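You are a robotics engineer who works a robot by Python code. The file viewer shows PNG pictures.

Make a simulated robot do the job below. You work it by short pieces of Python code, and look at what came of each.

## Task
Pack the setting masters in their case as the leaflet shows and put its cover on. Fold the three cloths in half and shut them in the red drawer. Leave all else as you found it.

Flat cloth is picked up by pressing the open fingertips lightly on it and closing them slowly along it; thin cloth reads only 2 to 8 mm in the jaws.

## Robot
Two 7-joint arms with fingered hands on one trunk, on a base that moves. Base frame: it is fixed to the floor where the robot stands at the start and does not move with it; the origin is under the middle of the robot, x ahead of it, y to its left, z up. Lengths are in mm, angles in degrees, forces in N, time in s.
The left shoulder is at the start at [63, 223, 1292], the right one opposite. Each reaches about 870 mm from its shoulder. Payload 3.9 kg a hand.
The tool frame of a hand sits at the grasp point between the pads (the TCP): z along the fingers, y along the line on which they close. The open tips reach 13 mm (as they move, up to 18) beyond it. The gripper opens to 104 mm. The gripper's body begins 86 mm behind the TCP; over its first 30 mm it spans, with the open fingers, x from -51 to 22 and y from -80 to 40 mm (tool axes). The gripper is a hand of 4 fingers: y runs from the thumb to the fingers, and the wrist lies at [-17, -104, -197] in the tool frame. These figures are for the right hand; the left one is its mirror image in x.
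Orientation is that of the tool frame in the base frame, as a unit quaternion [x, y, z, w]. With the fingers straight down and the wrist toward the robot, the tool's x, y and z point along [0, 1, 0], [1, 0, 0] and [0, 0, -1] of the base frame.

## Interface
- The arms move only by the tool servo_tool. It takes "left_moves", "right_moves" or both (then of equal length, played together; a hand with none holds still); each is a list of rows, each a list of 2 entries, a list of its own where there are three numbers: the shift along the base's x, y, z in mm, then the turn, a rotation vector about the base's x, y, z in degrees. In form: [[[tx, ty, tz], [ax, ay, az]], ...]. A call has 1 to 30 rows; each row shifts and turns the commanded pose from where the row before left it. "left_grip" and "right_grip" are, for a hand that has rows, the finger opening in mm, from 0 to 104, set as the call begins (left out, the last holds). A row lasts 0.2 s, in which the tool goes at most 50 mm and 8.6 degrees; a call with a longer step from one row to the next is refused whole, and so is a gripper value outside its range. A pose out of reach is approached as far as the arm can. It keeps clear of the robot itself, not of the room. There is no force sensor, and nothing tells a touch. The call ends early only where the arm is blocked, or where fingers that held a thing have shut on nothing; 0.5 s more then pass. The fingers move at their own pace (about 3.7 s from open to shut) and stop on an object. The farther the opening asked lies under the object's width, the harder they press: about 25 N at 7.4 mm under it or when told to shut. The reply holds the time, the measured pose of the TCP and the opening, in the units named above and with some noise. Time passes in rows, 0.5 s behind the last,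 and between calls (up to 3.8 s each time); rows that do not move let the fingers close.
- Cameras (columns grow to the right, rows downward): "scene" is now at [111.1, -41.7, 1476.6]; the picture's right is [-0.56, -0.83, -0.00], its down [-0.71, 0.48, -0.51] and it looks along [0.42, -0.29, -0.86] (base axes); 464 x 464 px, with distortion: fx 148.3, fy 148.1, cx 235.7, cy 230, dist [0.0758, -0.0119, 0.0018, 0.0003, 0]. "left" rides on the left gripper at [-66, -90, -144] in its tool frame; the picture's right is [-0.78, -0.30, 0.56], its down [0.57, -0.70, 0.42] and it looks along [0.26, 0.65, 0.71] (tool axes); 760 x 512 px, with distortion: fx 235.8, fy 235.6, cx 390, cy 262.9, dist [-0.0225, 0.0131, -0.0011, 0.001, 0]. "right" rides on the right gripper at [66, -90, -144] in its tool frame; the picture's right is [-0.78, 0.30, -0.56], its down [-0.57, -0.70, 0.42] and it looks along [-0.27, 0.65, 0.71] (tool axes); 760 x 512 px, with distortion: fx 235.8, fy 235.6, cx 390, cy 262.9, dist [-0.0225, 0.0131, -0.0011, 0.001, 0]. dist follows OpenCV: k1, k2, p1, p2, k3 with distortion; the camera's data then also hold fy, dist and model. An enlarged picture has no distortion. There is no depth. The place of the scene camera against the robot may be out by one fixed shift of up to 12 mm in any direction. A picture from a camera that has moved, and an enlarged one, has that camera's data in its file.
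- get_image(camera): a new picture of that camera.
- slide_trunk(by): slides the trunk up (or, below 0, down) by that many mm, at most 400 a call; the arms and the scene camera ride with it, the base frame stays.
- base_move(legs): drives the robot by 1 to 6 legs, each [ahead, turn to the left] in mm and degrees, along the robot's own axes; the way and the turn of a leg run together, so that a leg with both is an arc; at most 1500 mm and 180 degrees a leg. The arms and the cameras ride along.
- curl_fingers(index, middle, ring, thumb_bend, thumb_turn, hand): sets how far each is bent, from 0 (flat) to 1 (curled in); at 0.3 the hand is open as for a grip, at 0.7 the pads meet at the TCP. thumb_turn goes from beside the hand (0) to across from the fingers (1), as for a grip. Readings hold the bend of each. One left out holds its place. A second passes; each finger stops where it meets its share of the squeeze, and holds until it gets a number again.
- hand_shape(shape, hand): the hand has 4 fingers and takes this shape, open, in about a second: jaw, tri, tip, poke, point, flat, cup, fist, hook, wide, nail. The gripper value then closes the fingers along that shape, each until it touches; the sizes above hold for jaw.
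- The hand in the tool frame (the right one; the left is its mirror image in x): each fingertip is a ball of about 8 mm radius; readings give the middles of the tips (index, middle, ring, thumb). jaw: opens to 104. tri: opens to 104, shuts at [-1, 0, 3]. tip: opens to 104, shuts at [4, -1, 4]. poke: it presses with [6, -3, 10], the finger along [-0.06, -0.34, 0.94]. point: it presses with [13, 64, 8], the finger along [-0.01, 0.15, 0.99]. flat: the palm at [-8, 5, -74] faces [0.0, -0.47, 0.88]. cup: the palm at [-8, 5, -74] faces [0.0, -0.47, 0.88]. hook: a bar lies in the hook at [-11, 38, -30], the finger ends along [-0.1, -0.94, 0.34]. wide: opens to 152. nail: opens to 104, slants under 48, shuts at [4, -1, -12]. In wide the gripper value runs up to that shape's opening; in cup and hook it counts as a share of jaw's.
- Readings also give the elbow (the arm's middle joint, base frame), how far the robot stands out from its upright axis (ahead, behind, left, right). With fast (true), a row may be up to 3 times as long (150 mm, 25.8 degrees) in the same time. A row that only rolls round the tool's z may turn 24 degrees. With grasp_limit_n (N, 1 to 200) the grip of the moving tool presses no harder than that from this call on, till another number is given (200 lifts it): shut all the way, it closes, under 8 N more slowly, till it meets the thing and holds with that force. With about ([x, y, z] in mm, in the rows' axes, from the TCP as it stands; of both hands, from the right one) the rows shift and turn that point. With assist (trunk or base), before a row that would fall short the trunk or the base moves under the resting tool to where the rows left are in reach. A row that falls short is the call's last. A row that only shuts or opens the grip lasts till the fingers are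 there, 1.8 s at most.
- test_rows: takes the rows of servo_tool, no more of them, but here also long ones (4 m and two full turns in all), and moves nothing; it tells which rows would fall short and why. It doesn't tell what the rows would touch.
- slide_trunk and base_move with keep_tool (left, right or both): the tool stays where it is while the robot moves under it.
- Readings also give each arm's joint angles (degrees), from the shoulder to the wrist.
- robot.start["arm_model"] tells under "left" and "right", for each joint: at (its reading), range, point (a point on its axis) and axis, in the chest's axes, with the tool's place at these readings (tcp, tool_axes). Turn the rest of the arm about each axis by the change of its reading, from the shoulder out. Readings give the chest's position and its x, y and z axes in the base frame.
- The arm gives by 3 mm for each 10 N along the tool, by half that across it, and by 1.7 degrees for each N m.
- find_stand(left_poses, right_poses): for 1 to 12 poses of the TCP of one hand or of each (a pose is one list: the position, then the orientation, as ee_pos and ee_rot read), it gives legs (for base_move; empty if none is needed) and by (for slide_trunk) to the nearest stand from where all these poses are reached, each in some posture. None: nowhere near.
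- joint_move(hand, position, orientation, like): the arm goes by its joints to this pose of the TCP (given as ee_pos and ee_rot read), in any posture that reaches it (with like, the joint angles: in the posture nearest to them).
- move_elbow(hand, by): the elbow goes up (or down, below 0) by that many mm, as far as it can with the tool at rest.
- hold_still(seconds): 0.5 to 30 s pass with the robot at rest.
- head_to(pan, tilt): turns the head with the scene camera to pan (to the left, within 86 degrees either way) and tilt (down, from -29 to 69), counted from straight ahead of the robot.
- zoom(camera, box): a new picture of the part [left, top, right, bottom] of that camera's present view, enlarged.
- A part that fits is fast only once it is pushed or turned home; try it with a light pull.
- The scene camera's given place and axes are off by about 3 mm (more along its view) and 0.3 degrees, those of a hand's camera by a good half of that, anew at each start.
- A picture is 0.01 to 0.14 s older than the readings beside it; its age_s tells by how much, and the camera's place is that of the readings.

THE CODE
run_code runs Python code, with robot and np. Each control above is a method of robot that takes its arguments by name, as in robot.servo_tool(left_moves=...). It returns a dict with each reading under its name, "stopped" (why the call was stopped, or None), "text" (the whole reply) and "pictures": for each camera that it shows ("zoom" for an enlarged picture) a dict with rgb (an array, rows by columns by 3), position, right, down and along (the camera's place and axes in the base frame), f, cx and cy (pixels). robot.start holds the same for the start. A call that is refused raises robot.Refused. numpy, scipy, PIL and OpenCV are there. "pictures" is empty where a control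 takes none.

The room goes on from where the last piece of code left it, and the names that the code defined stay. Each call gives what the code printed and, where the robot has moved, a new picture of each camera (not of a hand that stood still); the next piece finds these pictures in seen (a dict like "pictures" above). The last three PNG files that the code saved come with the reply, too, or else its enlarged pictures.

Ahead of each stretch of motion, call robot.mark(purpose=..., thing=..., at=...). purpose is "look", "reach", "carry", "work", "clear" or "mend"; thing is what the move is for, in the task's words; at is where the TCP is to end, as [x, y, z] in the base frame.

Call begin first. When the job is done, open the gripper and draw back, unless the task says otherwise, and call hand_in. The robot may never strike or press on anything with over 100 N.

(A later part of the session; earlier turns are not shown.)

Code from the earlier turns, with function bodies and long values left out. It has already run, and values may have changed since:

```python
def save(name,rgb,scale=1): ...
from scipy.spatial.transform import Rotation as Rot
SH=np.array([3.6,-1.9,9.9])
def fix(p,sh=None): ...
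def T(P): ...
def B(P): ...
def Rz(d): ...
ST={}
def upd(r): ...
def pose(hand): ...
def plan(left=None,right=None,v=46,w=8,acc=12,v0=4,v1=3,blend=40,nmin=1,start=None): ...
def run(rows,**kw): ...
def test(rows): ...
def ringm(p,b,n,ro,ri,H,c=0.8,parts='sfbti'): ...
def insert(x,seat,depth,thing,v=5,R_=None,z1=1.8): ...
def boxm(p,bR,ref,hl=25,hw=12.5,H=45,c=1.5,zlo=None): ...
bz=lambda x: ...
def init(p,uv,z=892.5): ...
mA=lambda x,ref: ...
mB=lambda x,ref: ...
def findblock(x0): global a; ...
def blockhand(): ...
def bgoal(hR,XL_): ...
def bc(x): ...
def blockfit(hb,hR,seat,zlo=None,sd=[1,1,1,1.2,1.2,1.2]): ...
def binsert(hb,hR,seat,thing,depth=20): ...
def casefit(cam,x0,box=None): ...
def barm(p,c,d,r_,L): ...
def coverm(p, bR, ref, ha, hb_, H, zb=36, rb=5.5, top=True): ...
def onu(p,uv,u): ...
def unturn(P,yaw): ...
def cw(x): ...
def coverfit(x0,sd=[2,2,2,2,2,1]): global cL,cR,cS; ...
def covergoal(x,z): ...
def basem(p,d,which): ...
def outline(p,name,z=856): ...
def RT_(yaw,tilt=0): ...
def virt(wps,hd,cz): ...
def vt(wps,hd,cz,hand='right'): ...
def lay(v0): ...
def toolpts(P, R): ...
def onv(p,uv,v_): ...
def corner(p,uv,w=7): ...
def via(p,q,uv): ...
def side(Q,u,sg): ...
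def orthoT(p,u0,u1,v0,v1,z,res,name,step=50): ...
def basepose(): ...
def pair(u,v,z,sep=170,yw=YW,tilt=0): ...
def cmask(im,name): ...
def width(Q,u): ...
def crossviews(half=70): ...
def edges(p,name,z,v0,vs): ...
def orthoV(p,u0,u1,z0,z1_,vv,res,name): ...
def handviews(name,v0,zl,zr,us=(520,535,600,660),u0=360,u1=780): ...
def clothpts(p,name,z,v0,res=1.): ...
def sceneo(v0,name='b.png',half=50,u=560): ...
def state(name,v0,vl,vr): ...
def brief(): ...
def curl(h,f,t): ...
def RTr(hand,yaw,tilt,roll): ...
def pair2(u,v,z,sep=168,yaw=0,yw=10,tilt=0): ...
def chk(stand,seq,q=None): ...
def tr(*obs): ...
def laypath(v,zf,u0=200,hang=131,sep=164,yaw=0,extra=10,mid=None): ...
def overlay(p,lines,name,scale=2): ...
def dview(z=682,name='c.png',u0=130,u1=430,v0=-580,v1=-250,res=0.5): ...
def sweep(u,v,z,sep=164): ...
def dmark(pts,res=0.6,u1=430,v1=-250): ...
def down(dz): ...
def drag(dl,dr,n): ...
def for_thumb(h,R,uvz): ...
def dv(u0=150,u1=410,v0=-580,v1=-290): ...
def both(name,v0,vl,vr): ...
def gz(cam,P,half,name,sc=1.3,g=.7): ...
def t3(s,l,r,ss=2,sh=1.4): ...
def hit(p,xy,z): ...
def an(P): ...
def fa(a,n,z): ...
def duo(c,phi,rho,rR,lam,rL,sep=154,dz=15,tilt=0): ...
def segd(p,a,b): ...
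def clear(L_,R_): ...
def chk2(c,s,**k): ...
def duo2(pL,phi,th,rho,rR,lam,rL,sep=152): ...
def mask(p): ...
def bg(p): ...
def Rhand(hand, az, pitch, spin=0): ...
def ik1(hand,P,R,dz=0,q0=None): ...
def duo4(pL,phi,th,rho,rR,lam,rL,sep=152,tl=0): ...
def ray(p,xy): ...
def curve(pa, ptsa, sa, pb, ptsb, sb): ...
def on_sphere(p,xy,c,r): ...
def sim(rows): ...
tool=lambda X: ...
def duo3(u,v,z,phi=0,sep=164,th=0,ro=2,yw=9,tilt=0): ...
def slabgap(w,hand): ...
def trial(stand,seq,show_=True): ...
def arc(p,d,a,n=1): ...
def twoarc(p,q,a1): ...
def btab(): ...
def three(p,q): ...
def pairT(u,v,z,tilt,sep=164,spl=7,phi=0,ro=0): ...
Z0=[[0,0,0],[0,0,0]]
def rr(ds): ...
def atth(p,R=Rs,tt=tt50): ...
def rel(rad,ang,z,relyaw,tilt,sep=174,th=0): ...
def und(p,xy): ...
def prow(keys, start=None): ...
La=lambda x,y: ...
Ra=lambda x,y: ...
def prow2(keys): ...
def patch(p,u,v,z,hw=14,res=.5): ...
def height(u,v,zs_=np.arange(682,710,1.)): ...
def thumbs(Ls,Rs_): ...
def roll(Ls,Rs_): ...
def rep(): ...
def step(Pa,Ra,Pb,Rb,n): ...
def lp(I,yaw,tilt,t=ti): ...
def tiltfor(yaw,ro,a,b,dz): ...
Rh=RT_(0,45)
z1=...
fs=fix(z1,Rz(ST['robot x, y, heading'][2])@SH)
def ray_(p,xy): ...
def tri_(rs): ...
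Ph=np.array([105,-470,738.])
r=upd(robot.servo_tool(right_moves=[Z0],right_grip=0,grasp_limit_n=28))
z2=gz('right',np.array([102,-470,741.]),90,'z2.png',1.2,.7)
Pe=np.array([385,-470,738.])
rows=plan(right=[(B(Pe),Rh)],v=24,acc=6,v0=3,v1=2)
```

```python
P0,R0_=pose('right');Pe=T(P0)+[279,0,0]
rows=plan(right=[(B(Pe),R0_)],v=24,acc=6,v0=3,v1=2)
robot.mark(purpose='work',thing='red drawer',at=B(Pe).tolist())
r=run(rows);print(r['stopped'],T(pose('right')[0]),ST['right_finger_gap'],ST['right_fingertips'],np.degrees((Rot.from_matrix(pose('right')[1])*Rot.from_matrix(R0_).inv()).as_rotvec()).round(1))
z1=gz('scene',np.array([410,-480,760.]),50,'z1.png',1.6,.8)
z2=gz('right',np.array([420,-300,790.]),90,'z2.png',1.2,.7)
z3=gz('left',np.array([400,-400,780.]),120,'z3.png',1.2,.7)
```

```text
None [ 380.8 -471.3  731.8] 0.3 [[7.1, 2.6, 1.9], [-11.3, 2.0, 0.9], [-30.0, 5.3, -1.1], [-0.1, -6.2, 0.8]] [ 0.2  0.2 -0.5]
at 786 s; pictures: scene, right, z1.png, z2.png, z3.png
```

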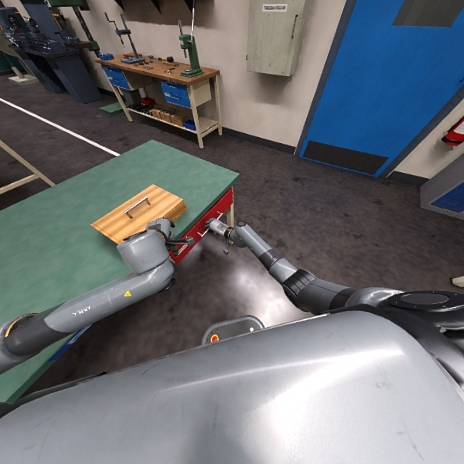

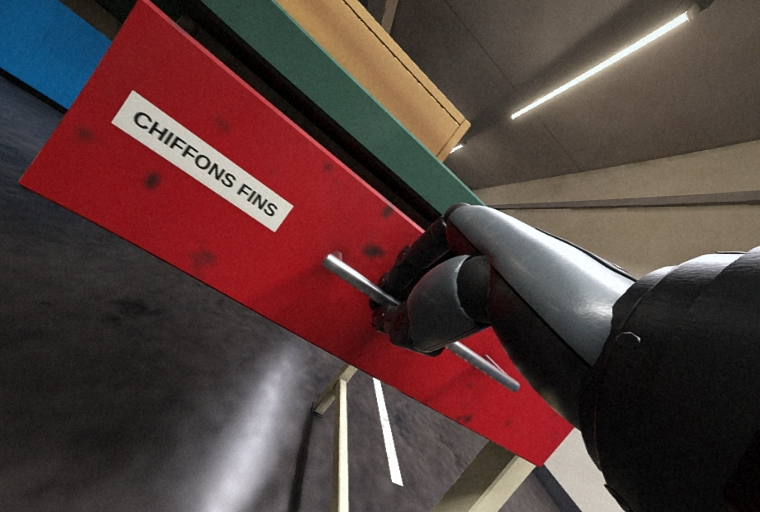

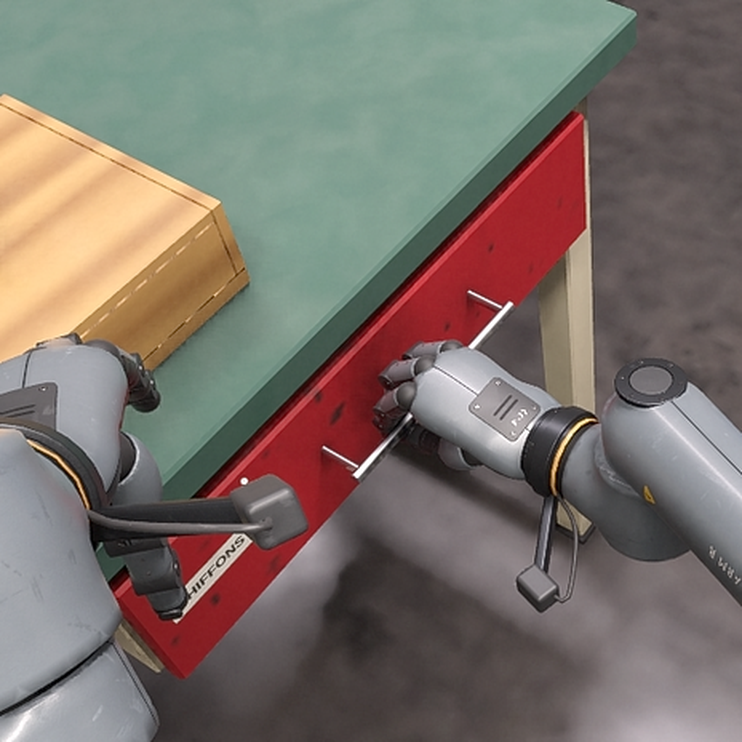

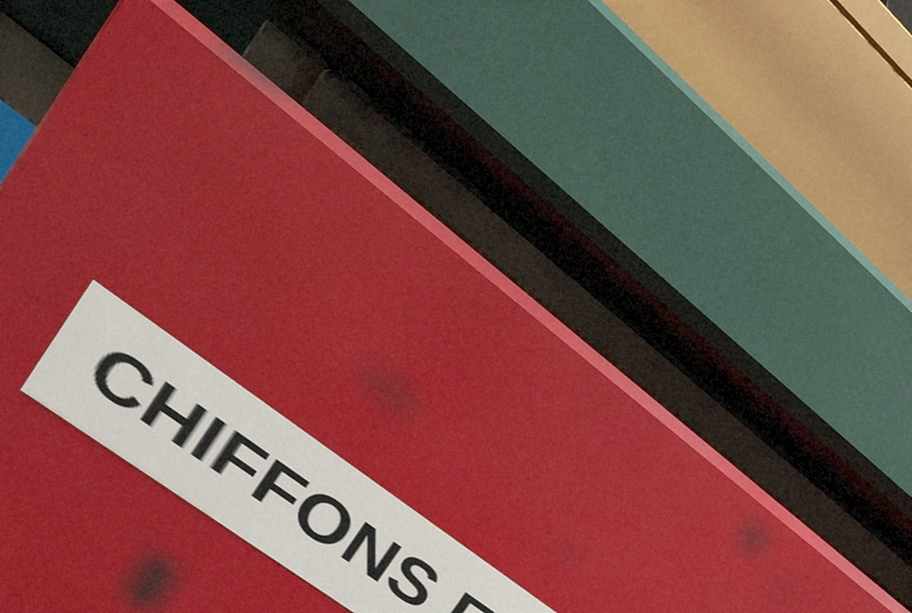

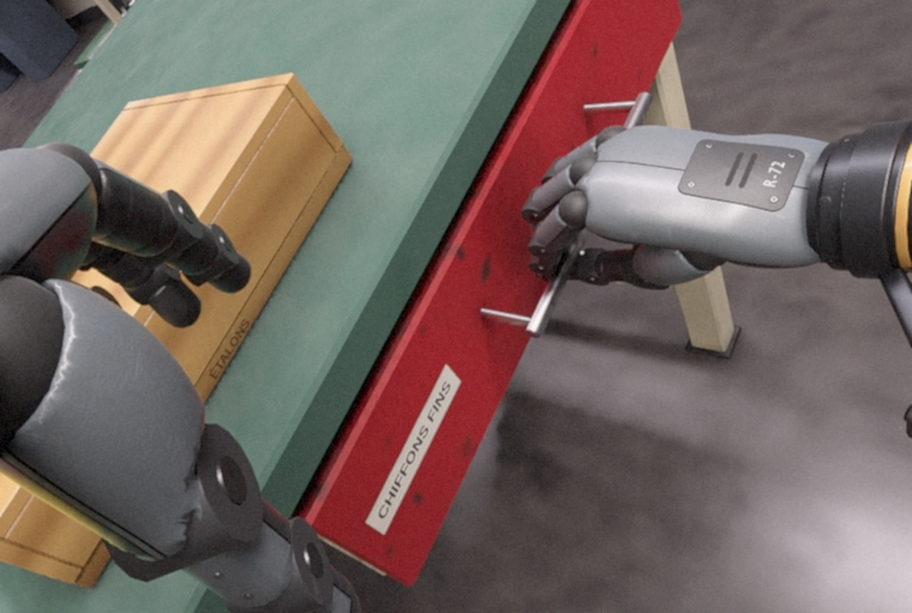

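```python
fs=fix(z1,Rz(ST['robot x, y, heading'][2])@SH)
z4=gz('right',np.array([380,-470,741.]),90,'z4.png',1.2,.7)
print('left end',tri_([ray_(fs,np.array([356,476])/1.6),ray_(z3,np.array([533,332])/1.2)]))
print('right end',tri_([ray_(fs,np.array([511,304])/1.6),ray_(z3,np.array([645,96])/1.2)]))
for nm,p,xy in(('s',fs,np.array([356,476])/1.6),('s',fs,np.array([511,304])/1.6),('l',z3,np.array([533,332])/1.2),('l',z3,np.array([645,96])/1.2)): print(nm,hit(p,xy,741).round(1))
print(ST['right_joint angles'],ST['chest position'])
```

```text
left end (array([ 387.3, -429.9,  710.6]), [np.float64(2.8), np.float64(2.8)])
right end (array([ 382.4, -627.2,  722.8]), [np.float64(1.0), np.float64(1.0)])
s [ 372.5 -420.2  741. ]
s [ 373.1 -615.3  741. ]
l [ 369.8 -413.3  741. ]
l [ 372.1 -607.5  741. ]
[20.5, 4.9, -19.0, 61.5, 106.4, -25.1, -98.9] [-85.7, -58.3, 1216.5]
at 786 s; pictures: z4.png
```

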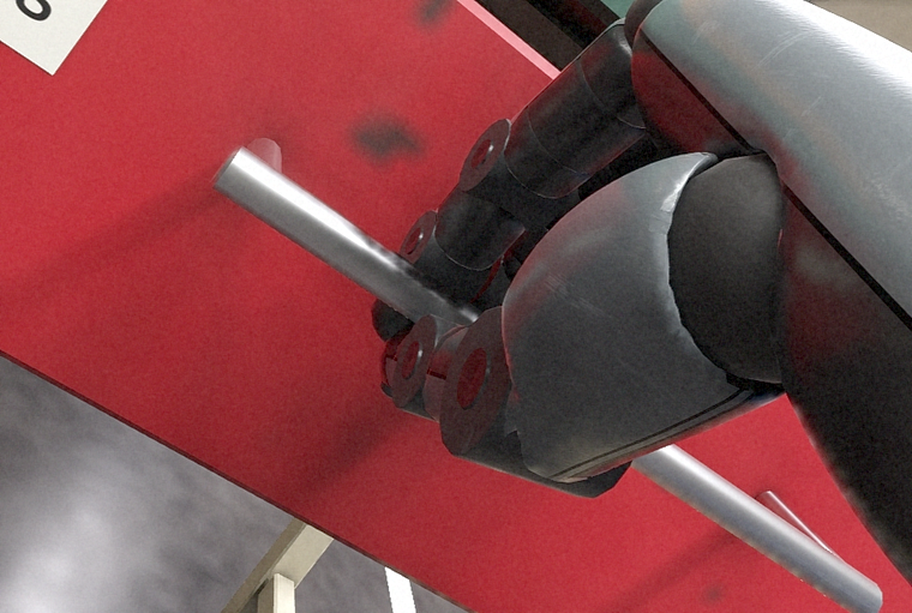

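```python
du=B([1,0,0])-B([0,0,0]);P1,R1=pose('right')
robot.mark(purpose='work',thing='red drawer',at=(P1+17*du).tolist())
r=upd(robot.servo_tool(right_moves=[[(du*k).tolist(),[0,0,0]] for k in(4,5,4,3,1)]))
print(r['stopped'],T(pose('right')[0]),ST['right_finger_gap'],ST['right_fingertips'],np.degrees((Rot.from_matrix(pose('right')[1])*Rot.from_matrix(R1).inv()).as_rotvec()).round(1))
z1=gz('scene',np.array([410,-480,760.]),50,'z1.png',1.6,.8)
z2=gz('right',np.array([420,-300,790.]),90,'z2.png',1.2,.7)
z3=gz('left',np.array([400,-400,780.]),120,'z3.png',1.2,.7)
```

```text
None [ 394.9 -470.7  730.6] 0.0 [[6.8, 2.1, 1.6], [-11.3, 2.0, 0.9], [-30.2, 4.7, -0.5], [-0.7, -6.2, 0.7]] [ 0.1 -0.1 -0. ]
at 787 s; pictures: scene, right, z1.png, z2.png, z3.png
```

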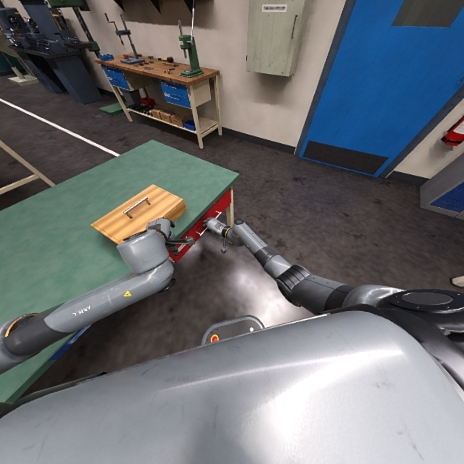

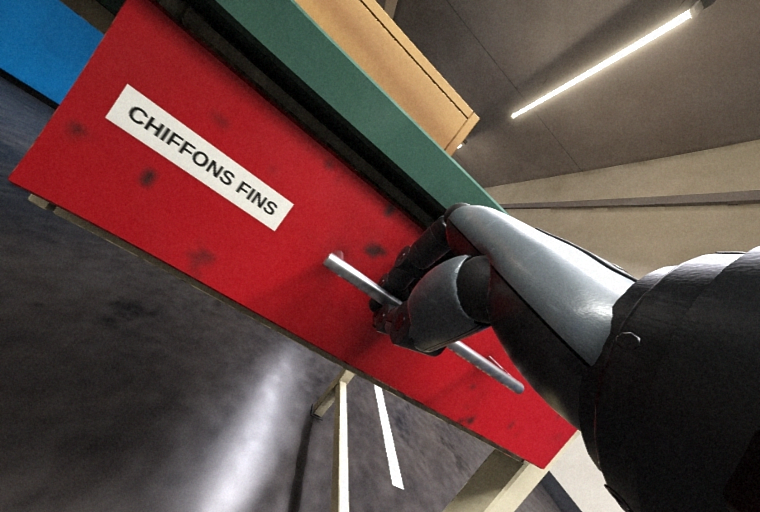

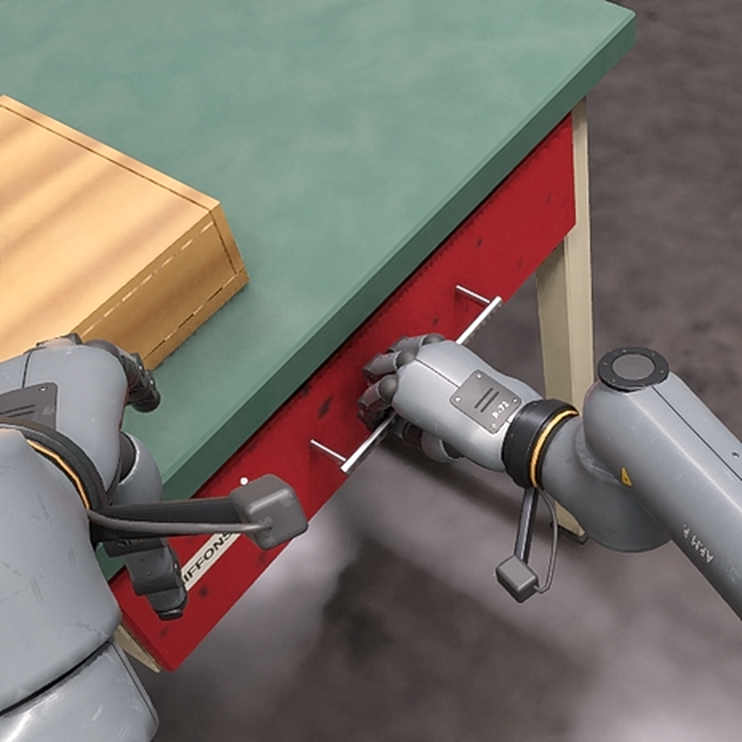

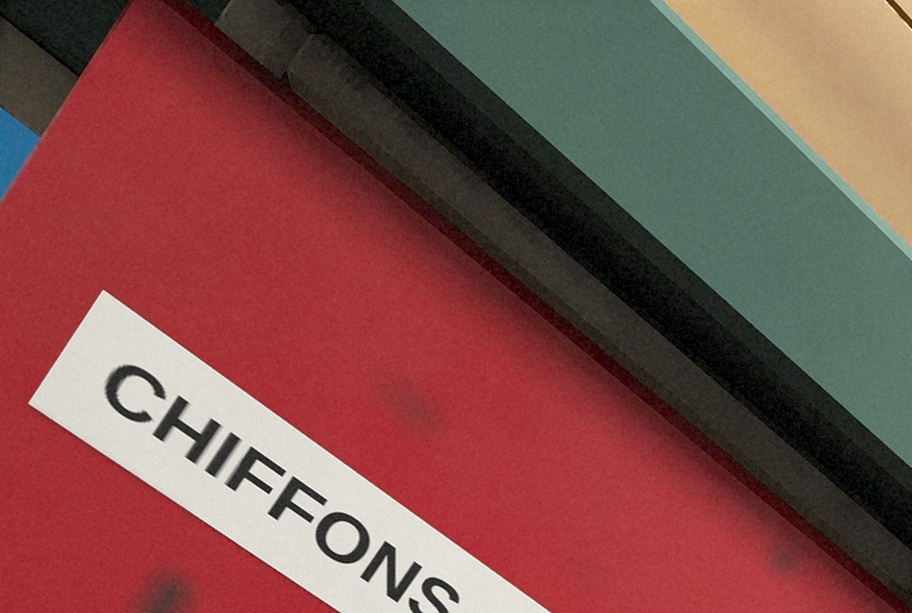

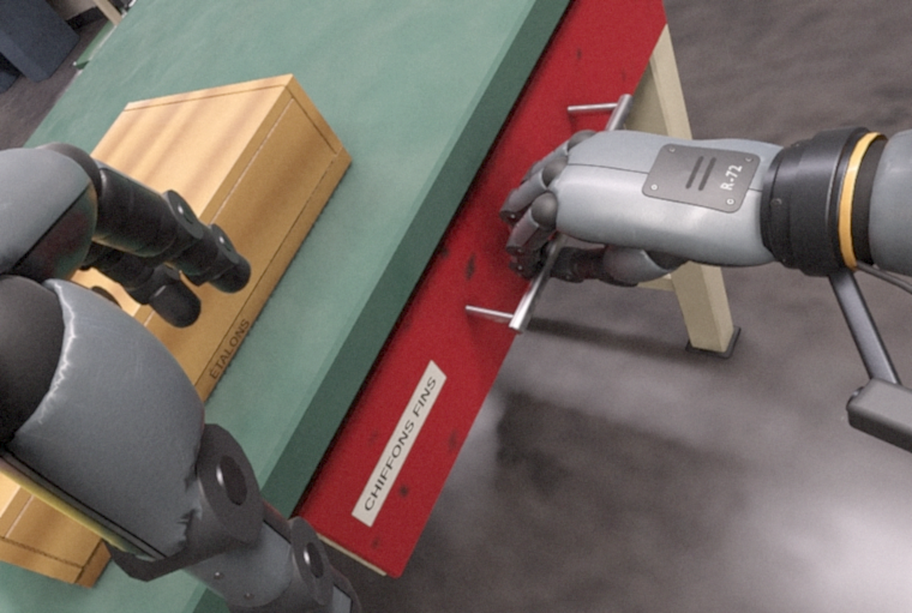

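```python
fs=fix(z1,Rz(ST['robot x, y, heading'][2])@SH)
for nm,p,xy in(('s',fs,np.array([345,470])/1.6),('s',fs,np.array([498,299])/1.6),('l',z3,np.array([515,329])/1.2),('l',z3,np.array([627,97])/1.2)): print(nm,hit(p,xy,741).round(1))
a=gz('left',np.array([425,-275,670.]),44,'z1.png',1.2,.6)
b=gz('right',np.array([425,-275,670.]),44,'z2.png',1.2,.5)
c=gz('right',np.array([425,-290,803.]),44,'z3.png',1.2,.45)
```

```text
s [ 382. -420.  741.]
s [ 384.6 -614.3  741. ]
l [ 380.5 -412.5  741. ]
l [ 382.9 -608.2  741. ]
at 787 s; pictures: z1.png, z2.png, z3.png
```

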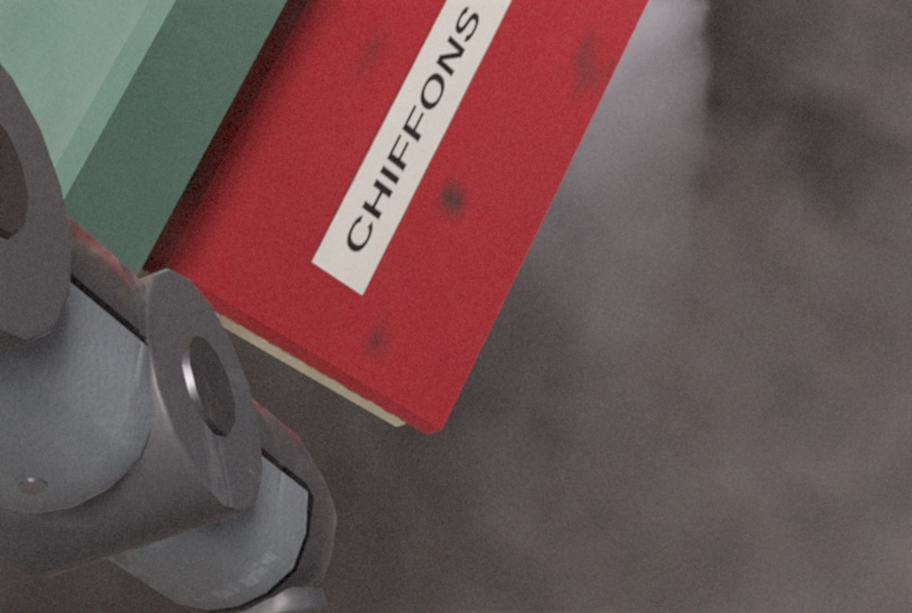

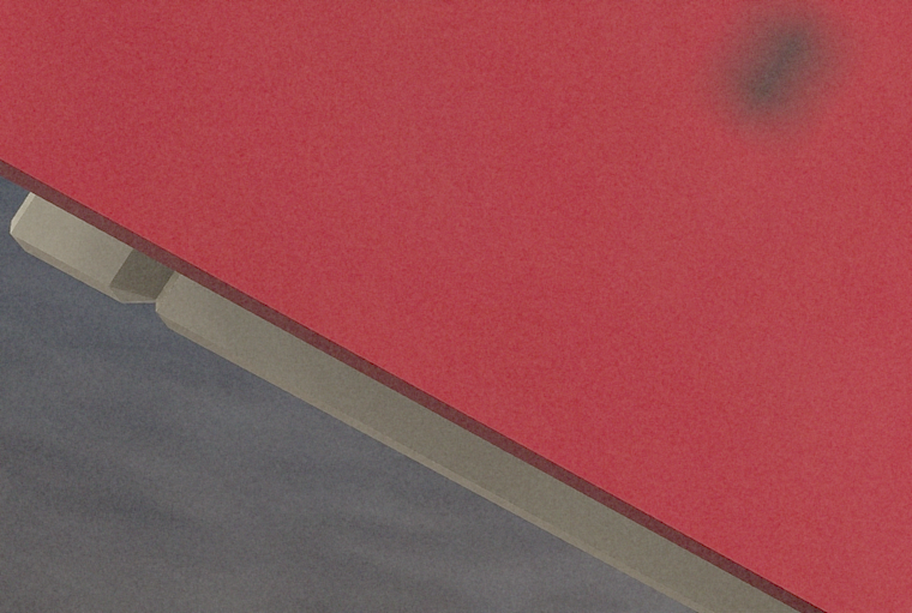

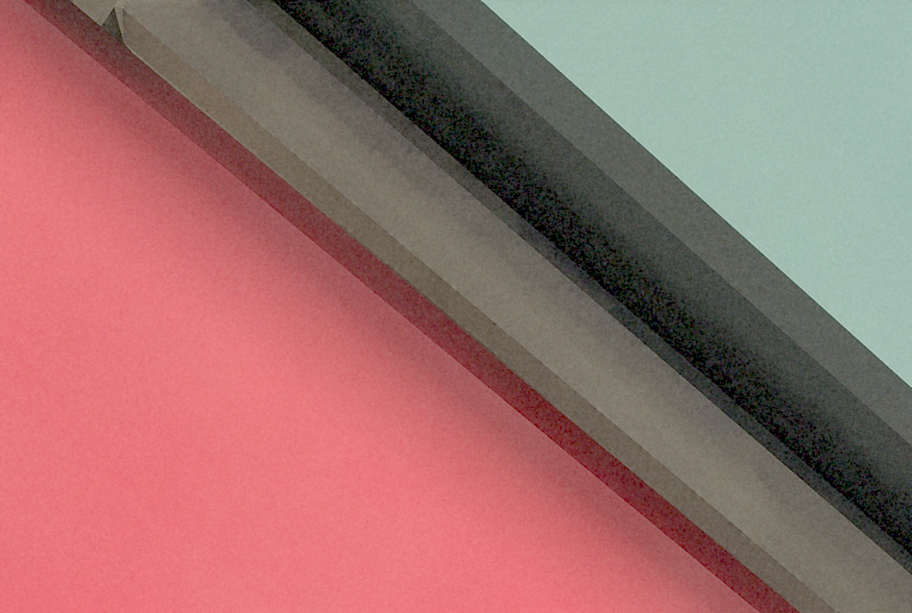

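```python
P2,R2=pose('right');bz=-R2[:,2];up=np.array([0,0,1.])
Pf=np.array([270,-480,860.])
robot.mark(purpose='clear',thing='red drawer',at=B(Pf).tolist())
mv=[-2*du-.5*up,-3*du-.5*up,-3.5*du-up,-3.5*du-.7*up,2*bz,7*bz,13*bz,18*bz,18*bz]
r=upd(robot.servo_tool(right_moves=[[m.tolist(),[0,0,0]] for m in mv],right_grip=28))
print(r['stopped'],T(pose('right')[0]),ST['right_finger_gap'])
if not r['stopped'] and T(pose('right')[0])[0]<355:
    rows=plan(right=[(B(Pf),RT_(0,35))],v=26,v0=12,nmin=8)
    if 'every row' in test(rows)['text']:
        r=run(rows,right_grip=104);print(r['stopped'],T(pose('right')[0]),ST['right_finger_gap'])
z1=gz('scene',np.array([410,-480,760.]),50,'z1.png',1.6,.8)
z3=gz('left',np.array([400,-400,780.]),120,'z3.png',1.2,.7)
```

```text
None [ 347.1 -470.2  776.1] 29.2
8 rows: every row is in reach
right fingertips at the last pose, as now bent (base frame): [[356.0, -424.0, 870.0], [359.0, -444.0, 870.0], [359.0, -464.0, 873.0], [320.0, -438.0, 844.0]]
None [ 270.7 -479.8  860.8] 102.9
at 791 s; pictures: scene, right, z1.png, z3.png
```

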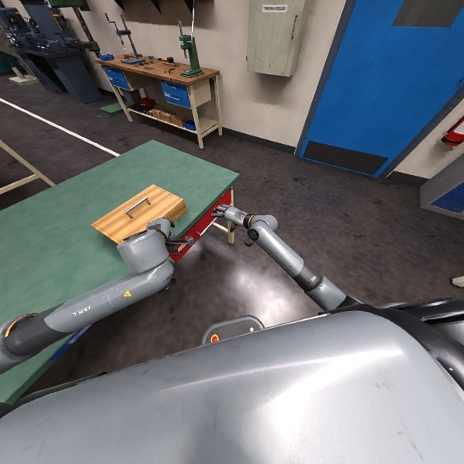

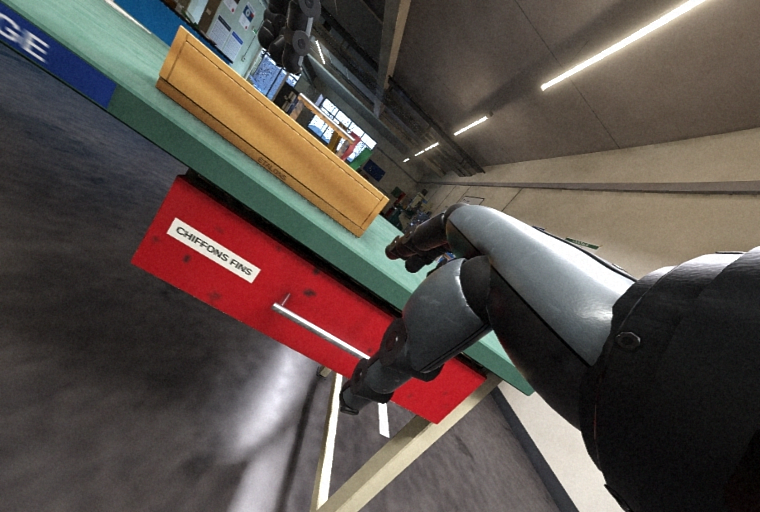

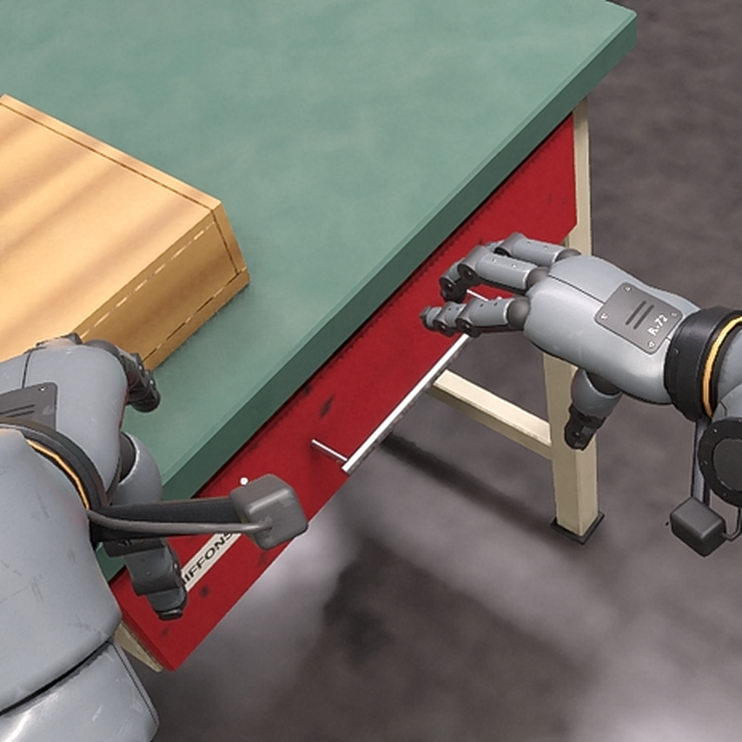

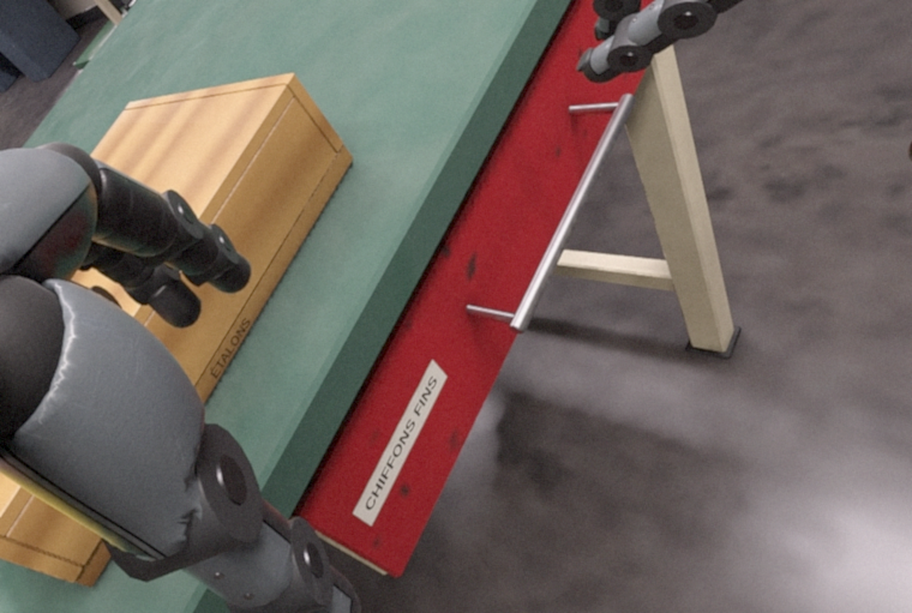

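```python
a=gz('right',np.array([480,-310,890.]),120,'z1.png',1.3,.7)
b=gz('scene',np.array([570,-300,900.]),70,'z2.png',1.5,.9)
s=robot.get_image(camera='scene')['pictures']['scene'];save('z3.png',s['rgb'],2)
print(T(pose('left')[0]),ST['left_finger_gap'],T(pose('right')[0]),ST['right_finger_gap'])
```

```text
[ 330.2 -265.1  955.1] 93.2 [ 270.7 -479.8  860.8] 102.9
at 791 s; pictures: z1.png, z2.png, z3.png
```

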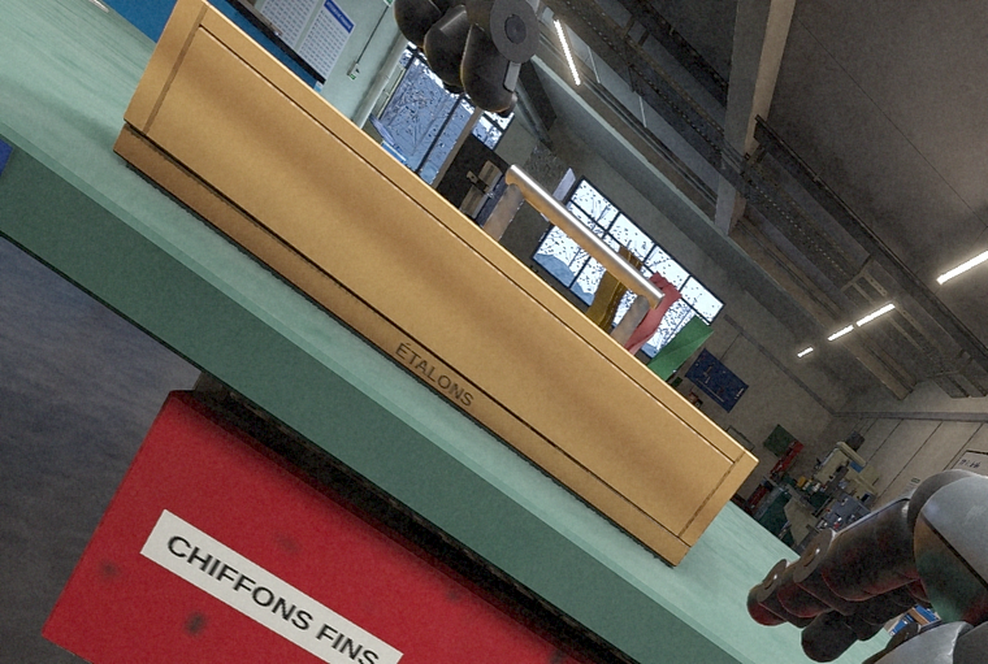

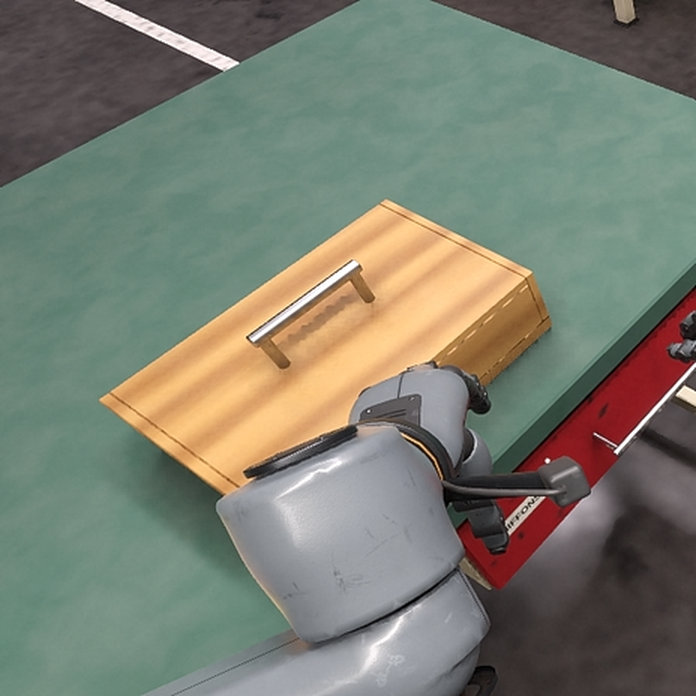

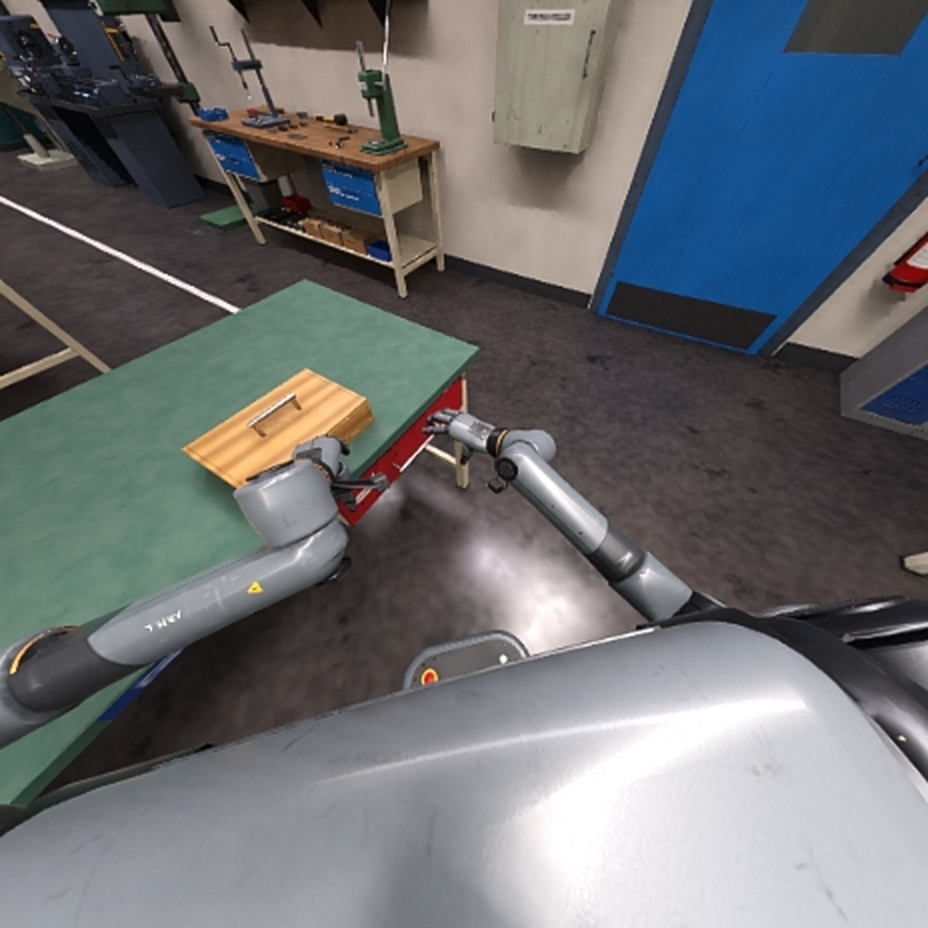

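Request:
hand_in()

```text
Handed in.
```

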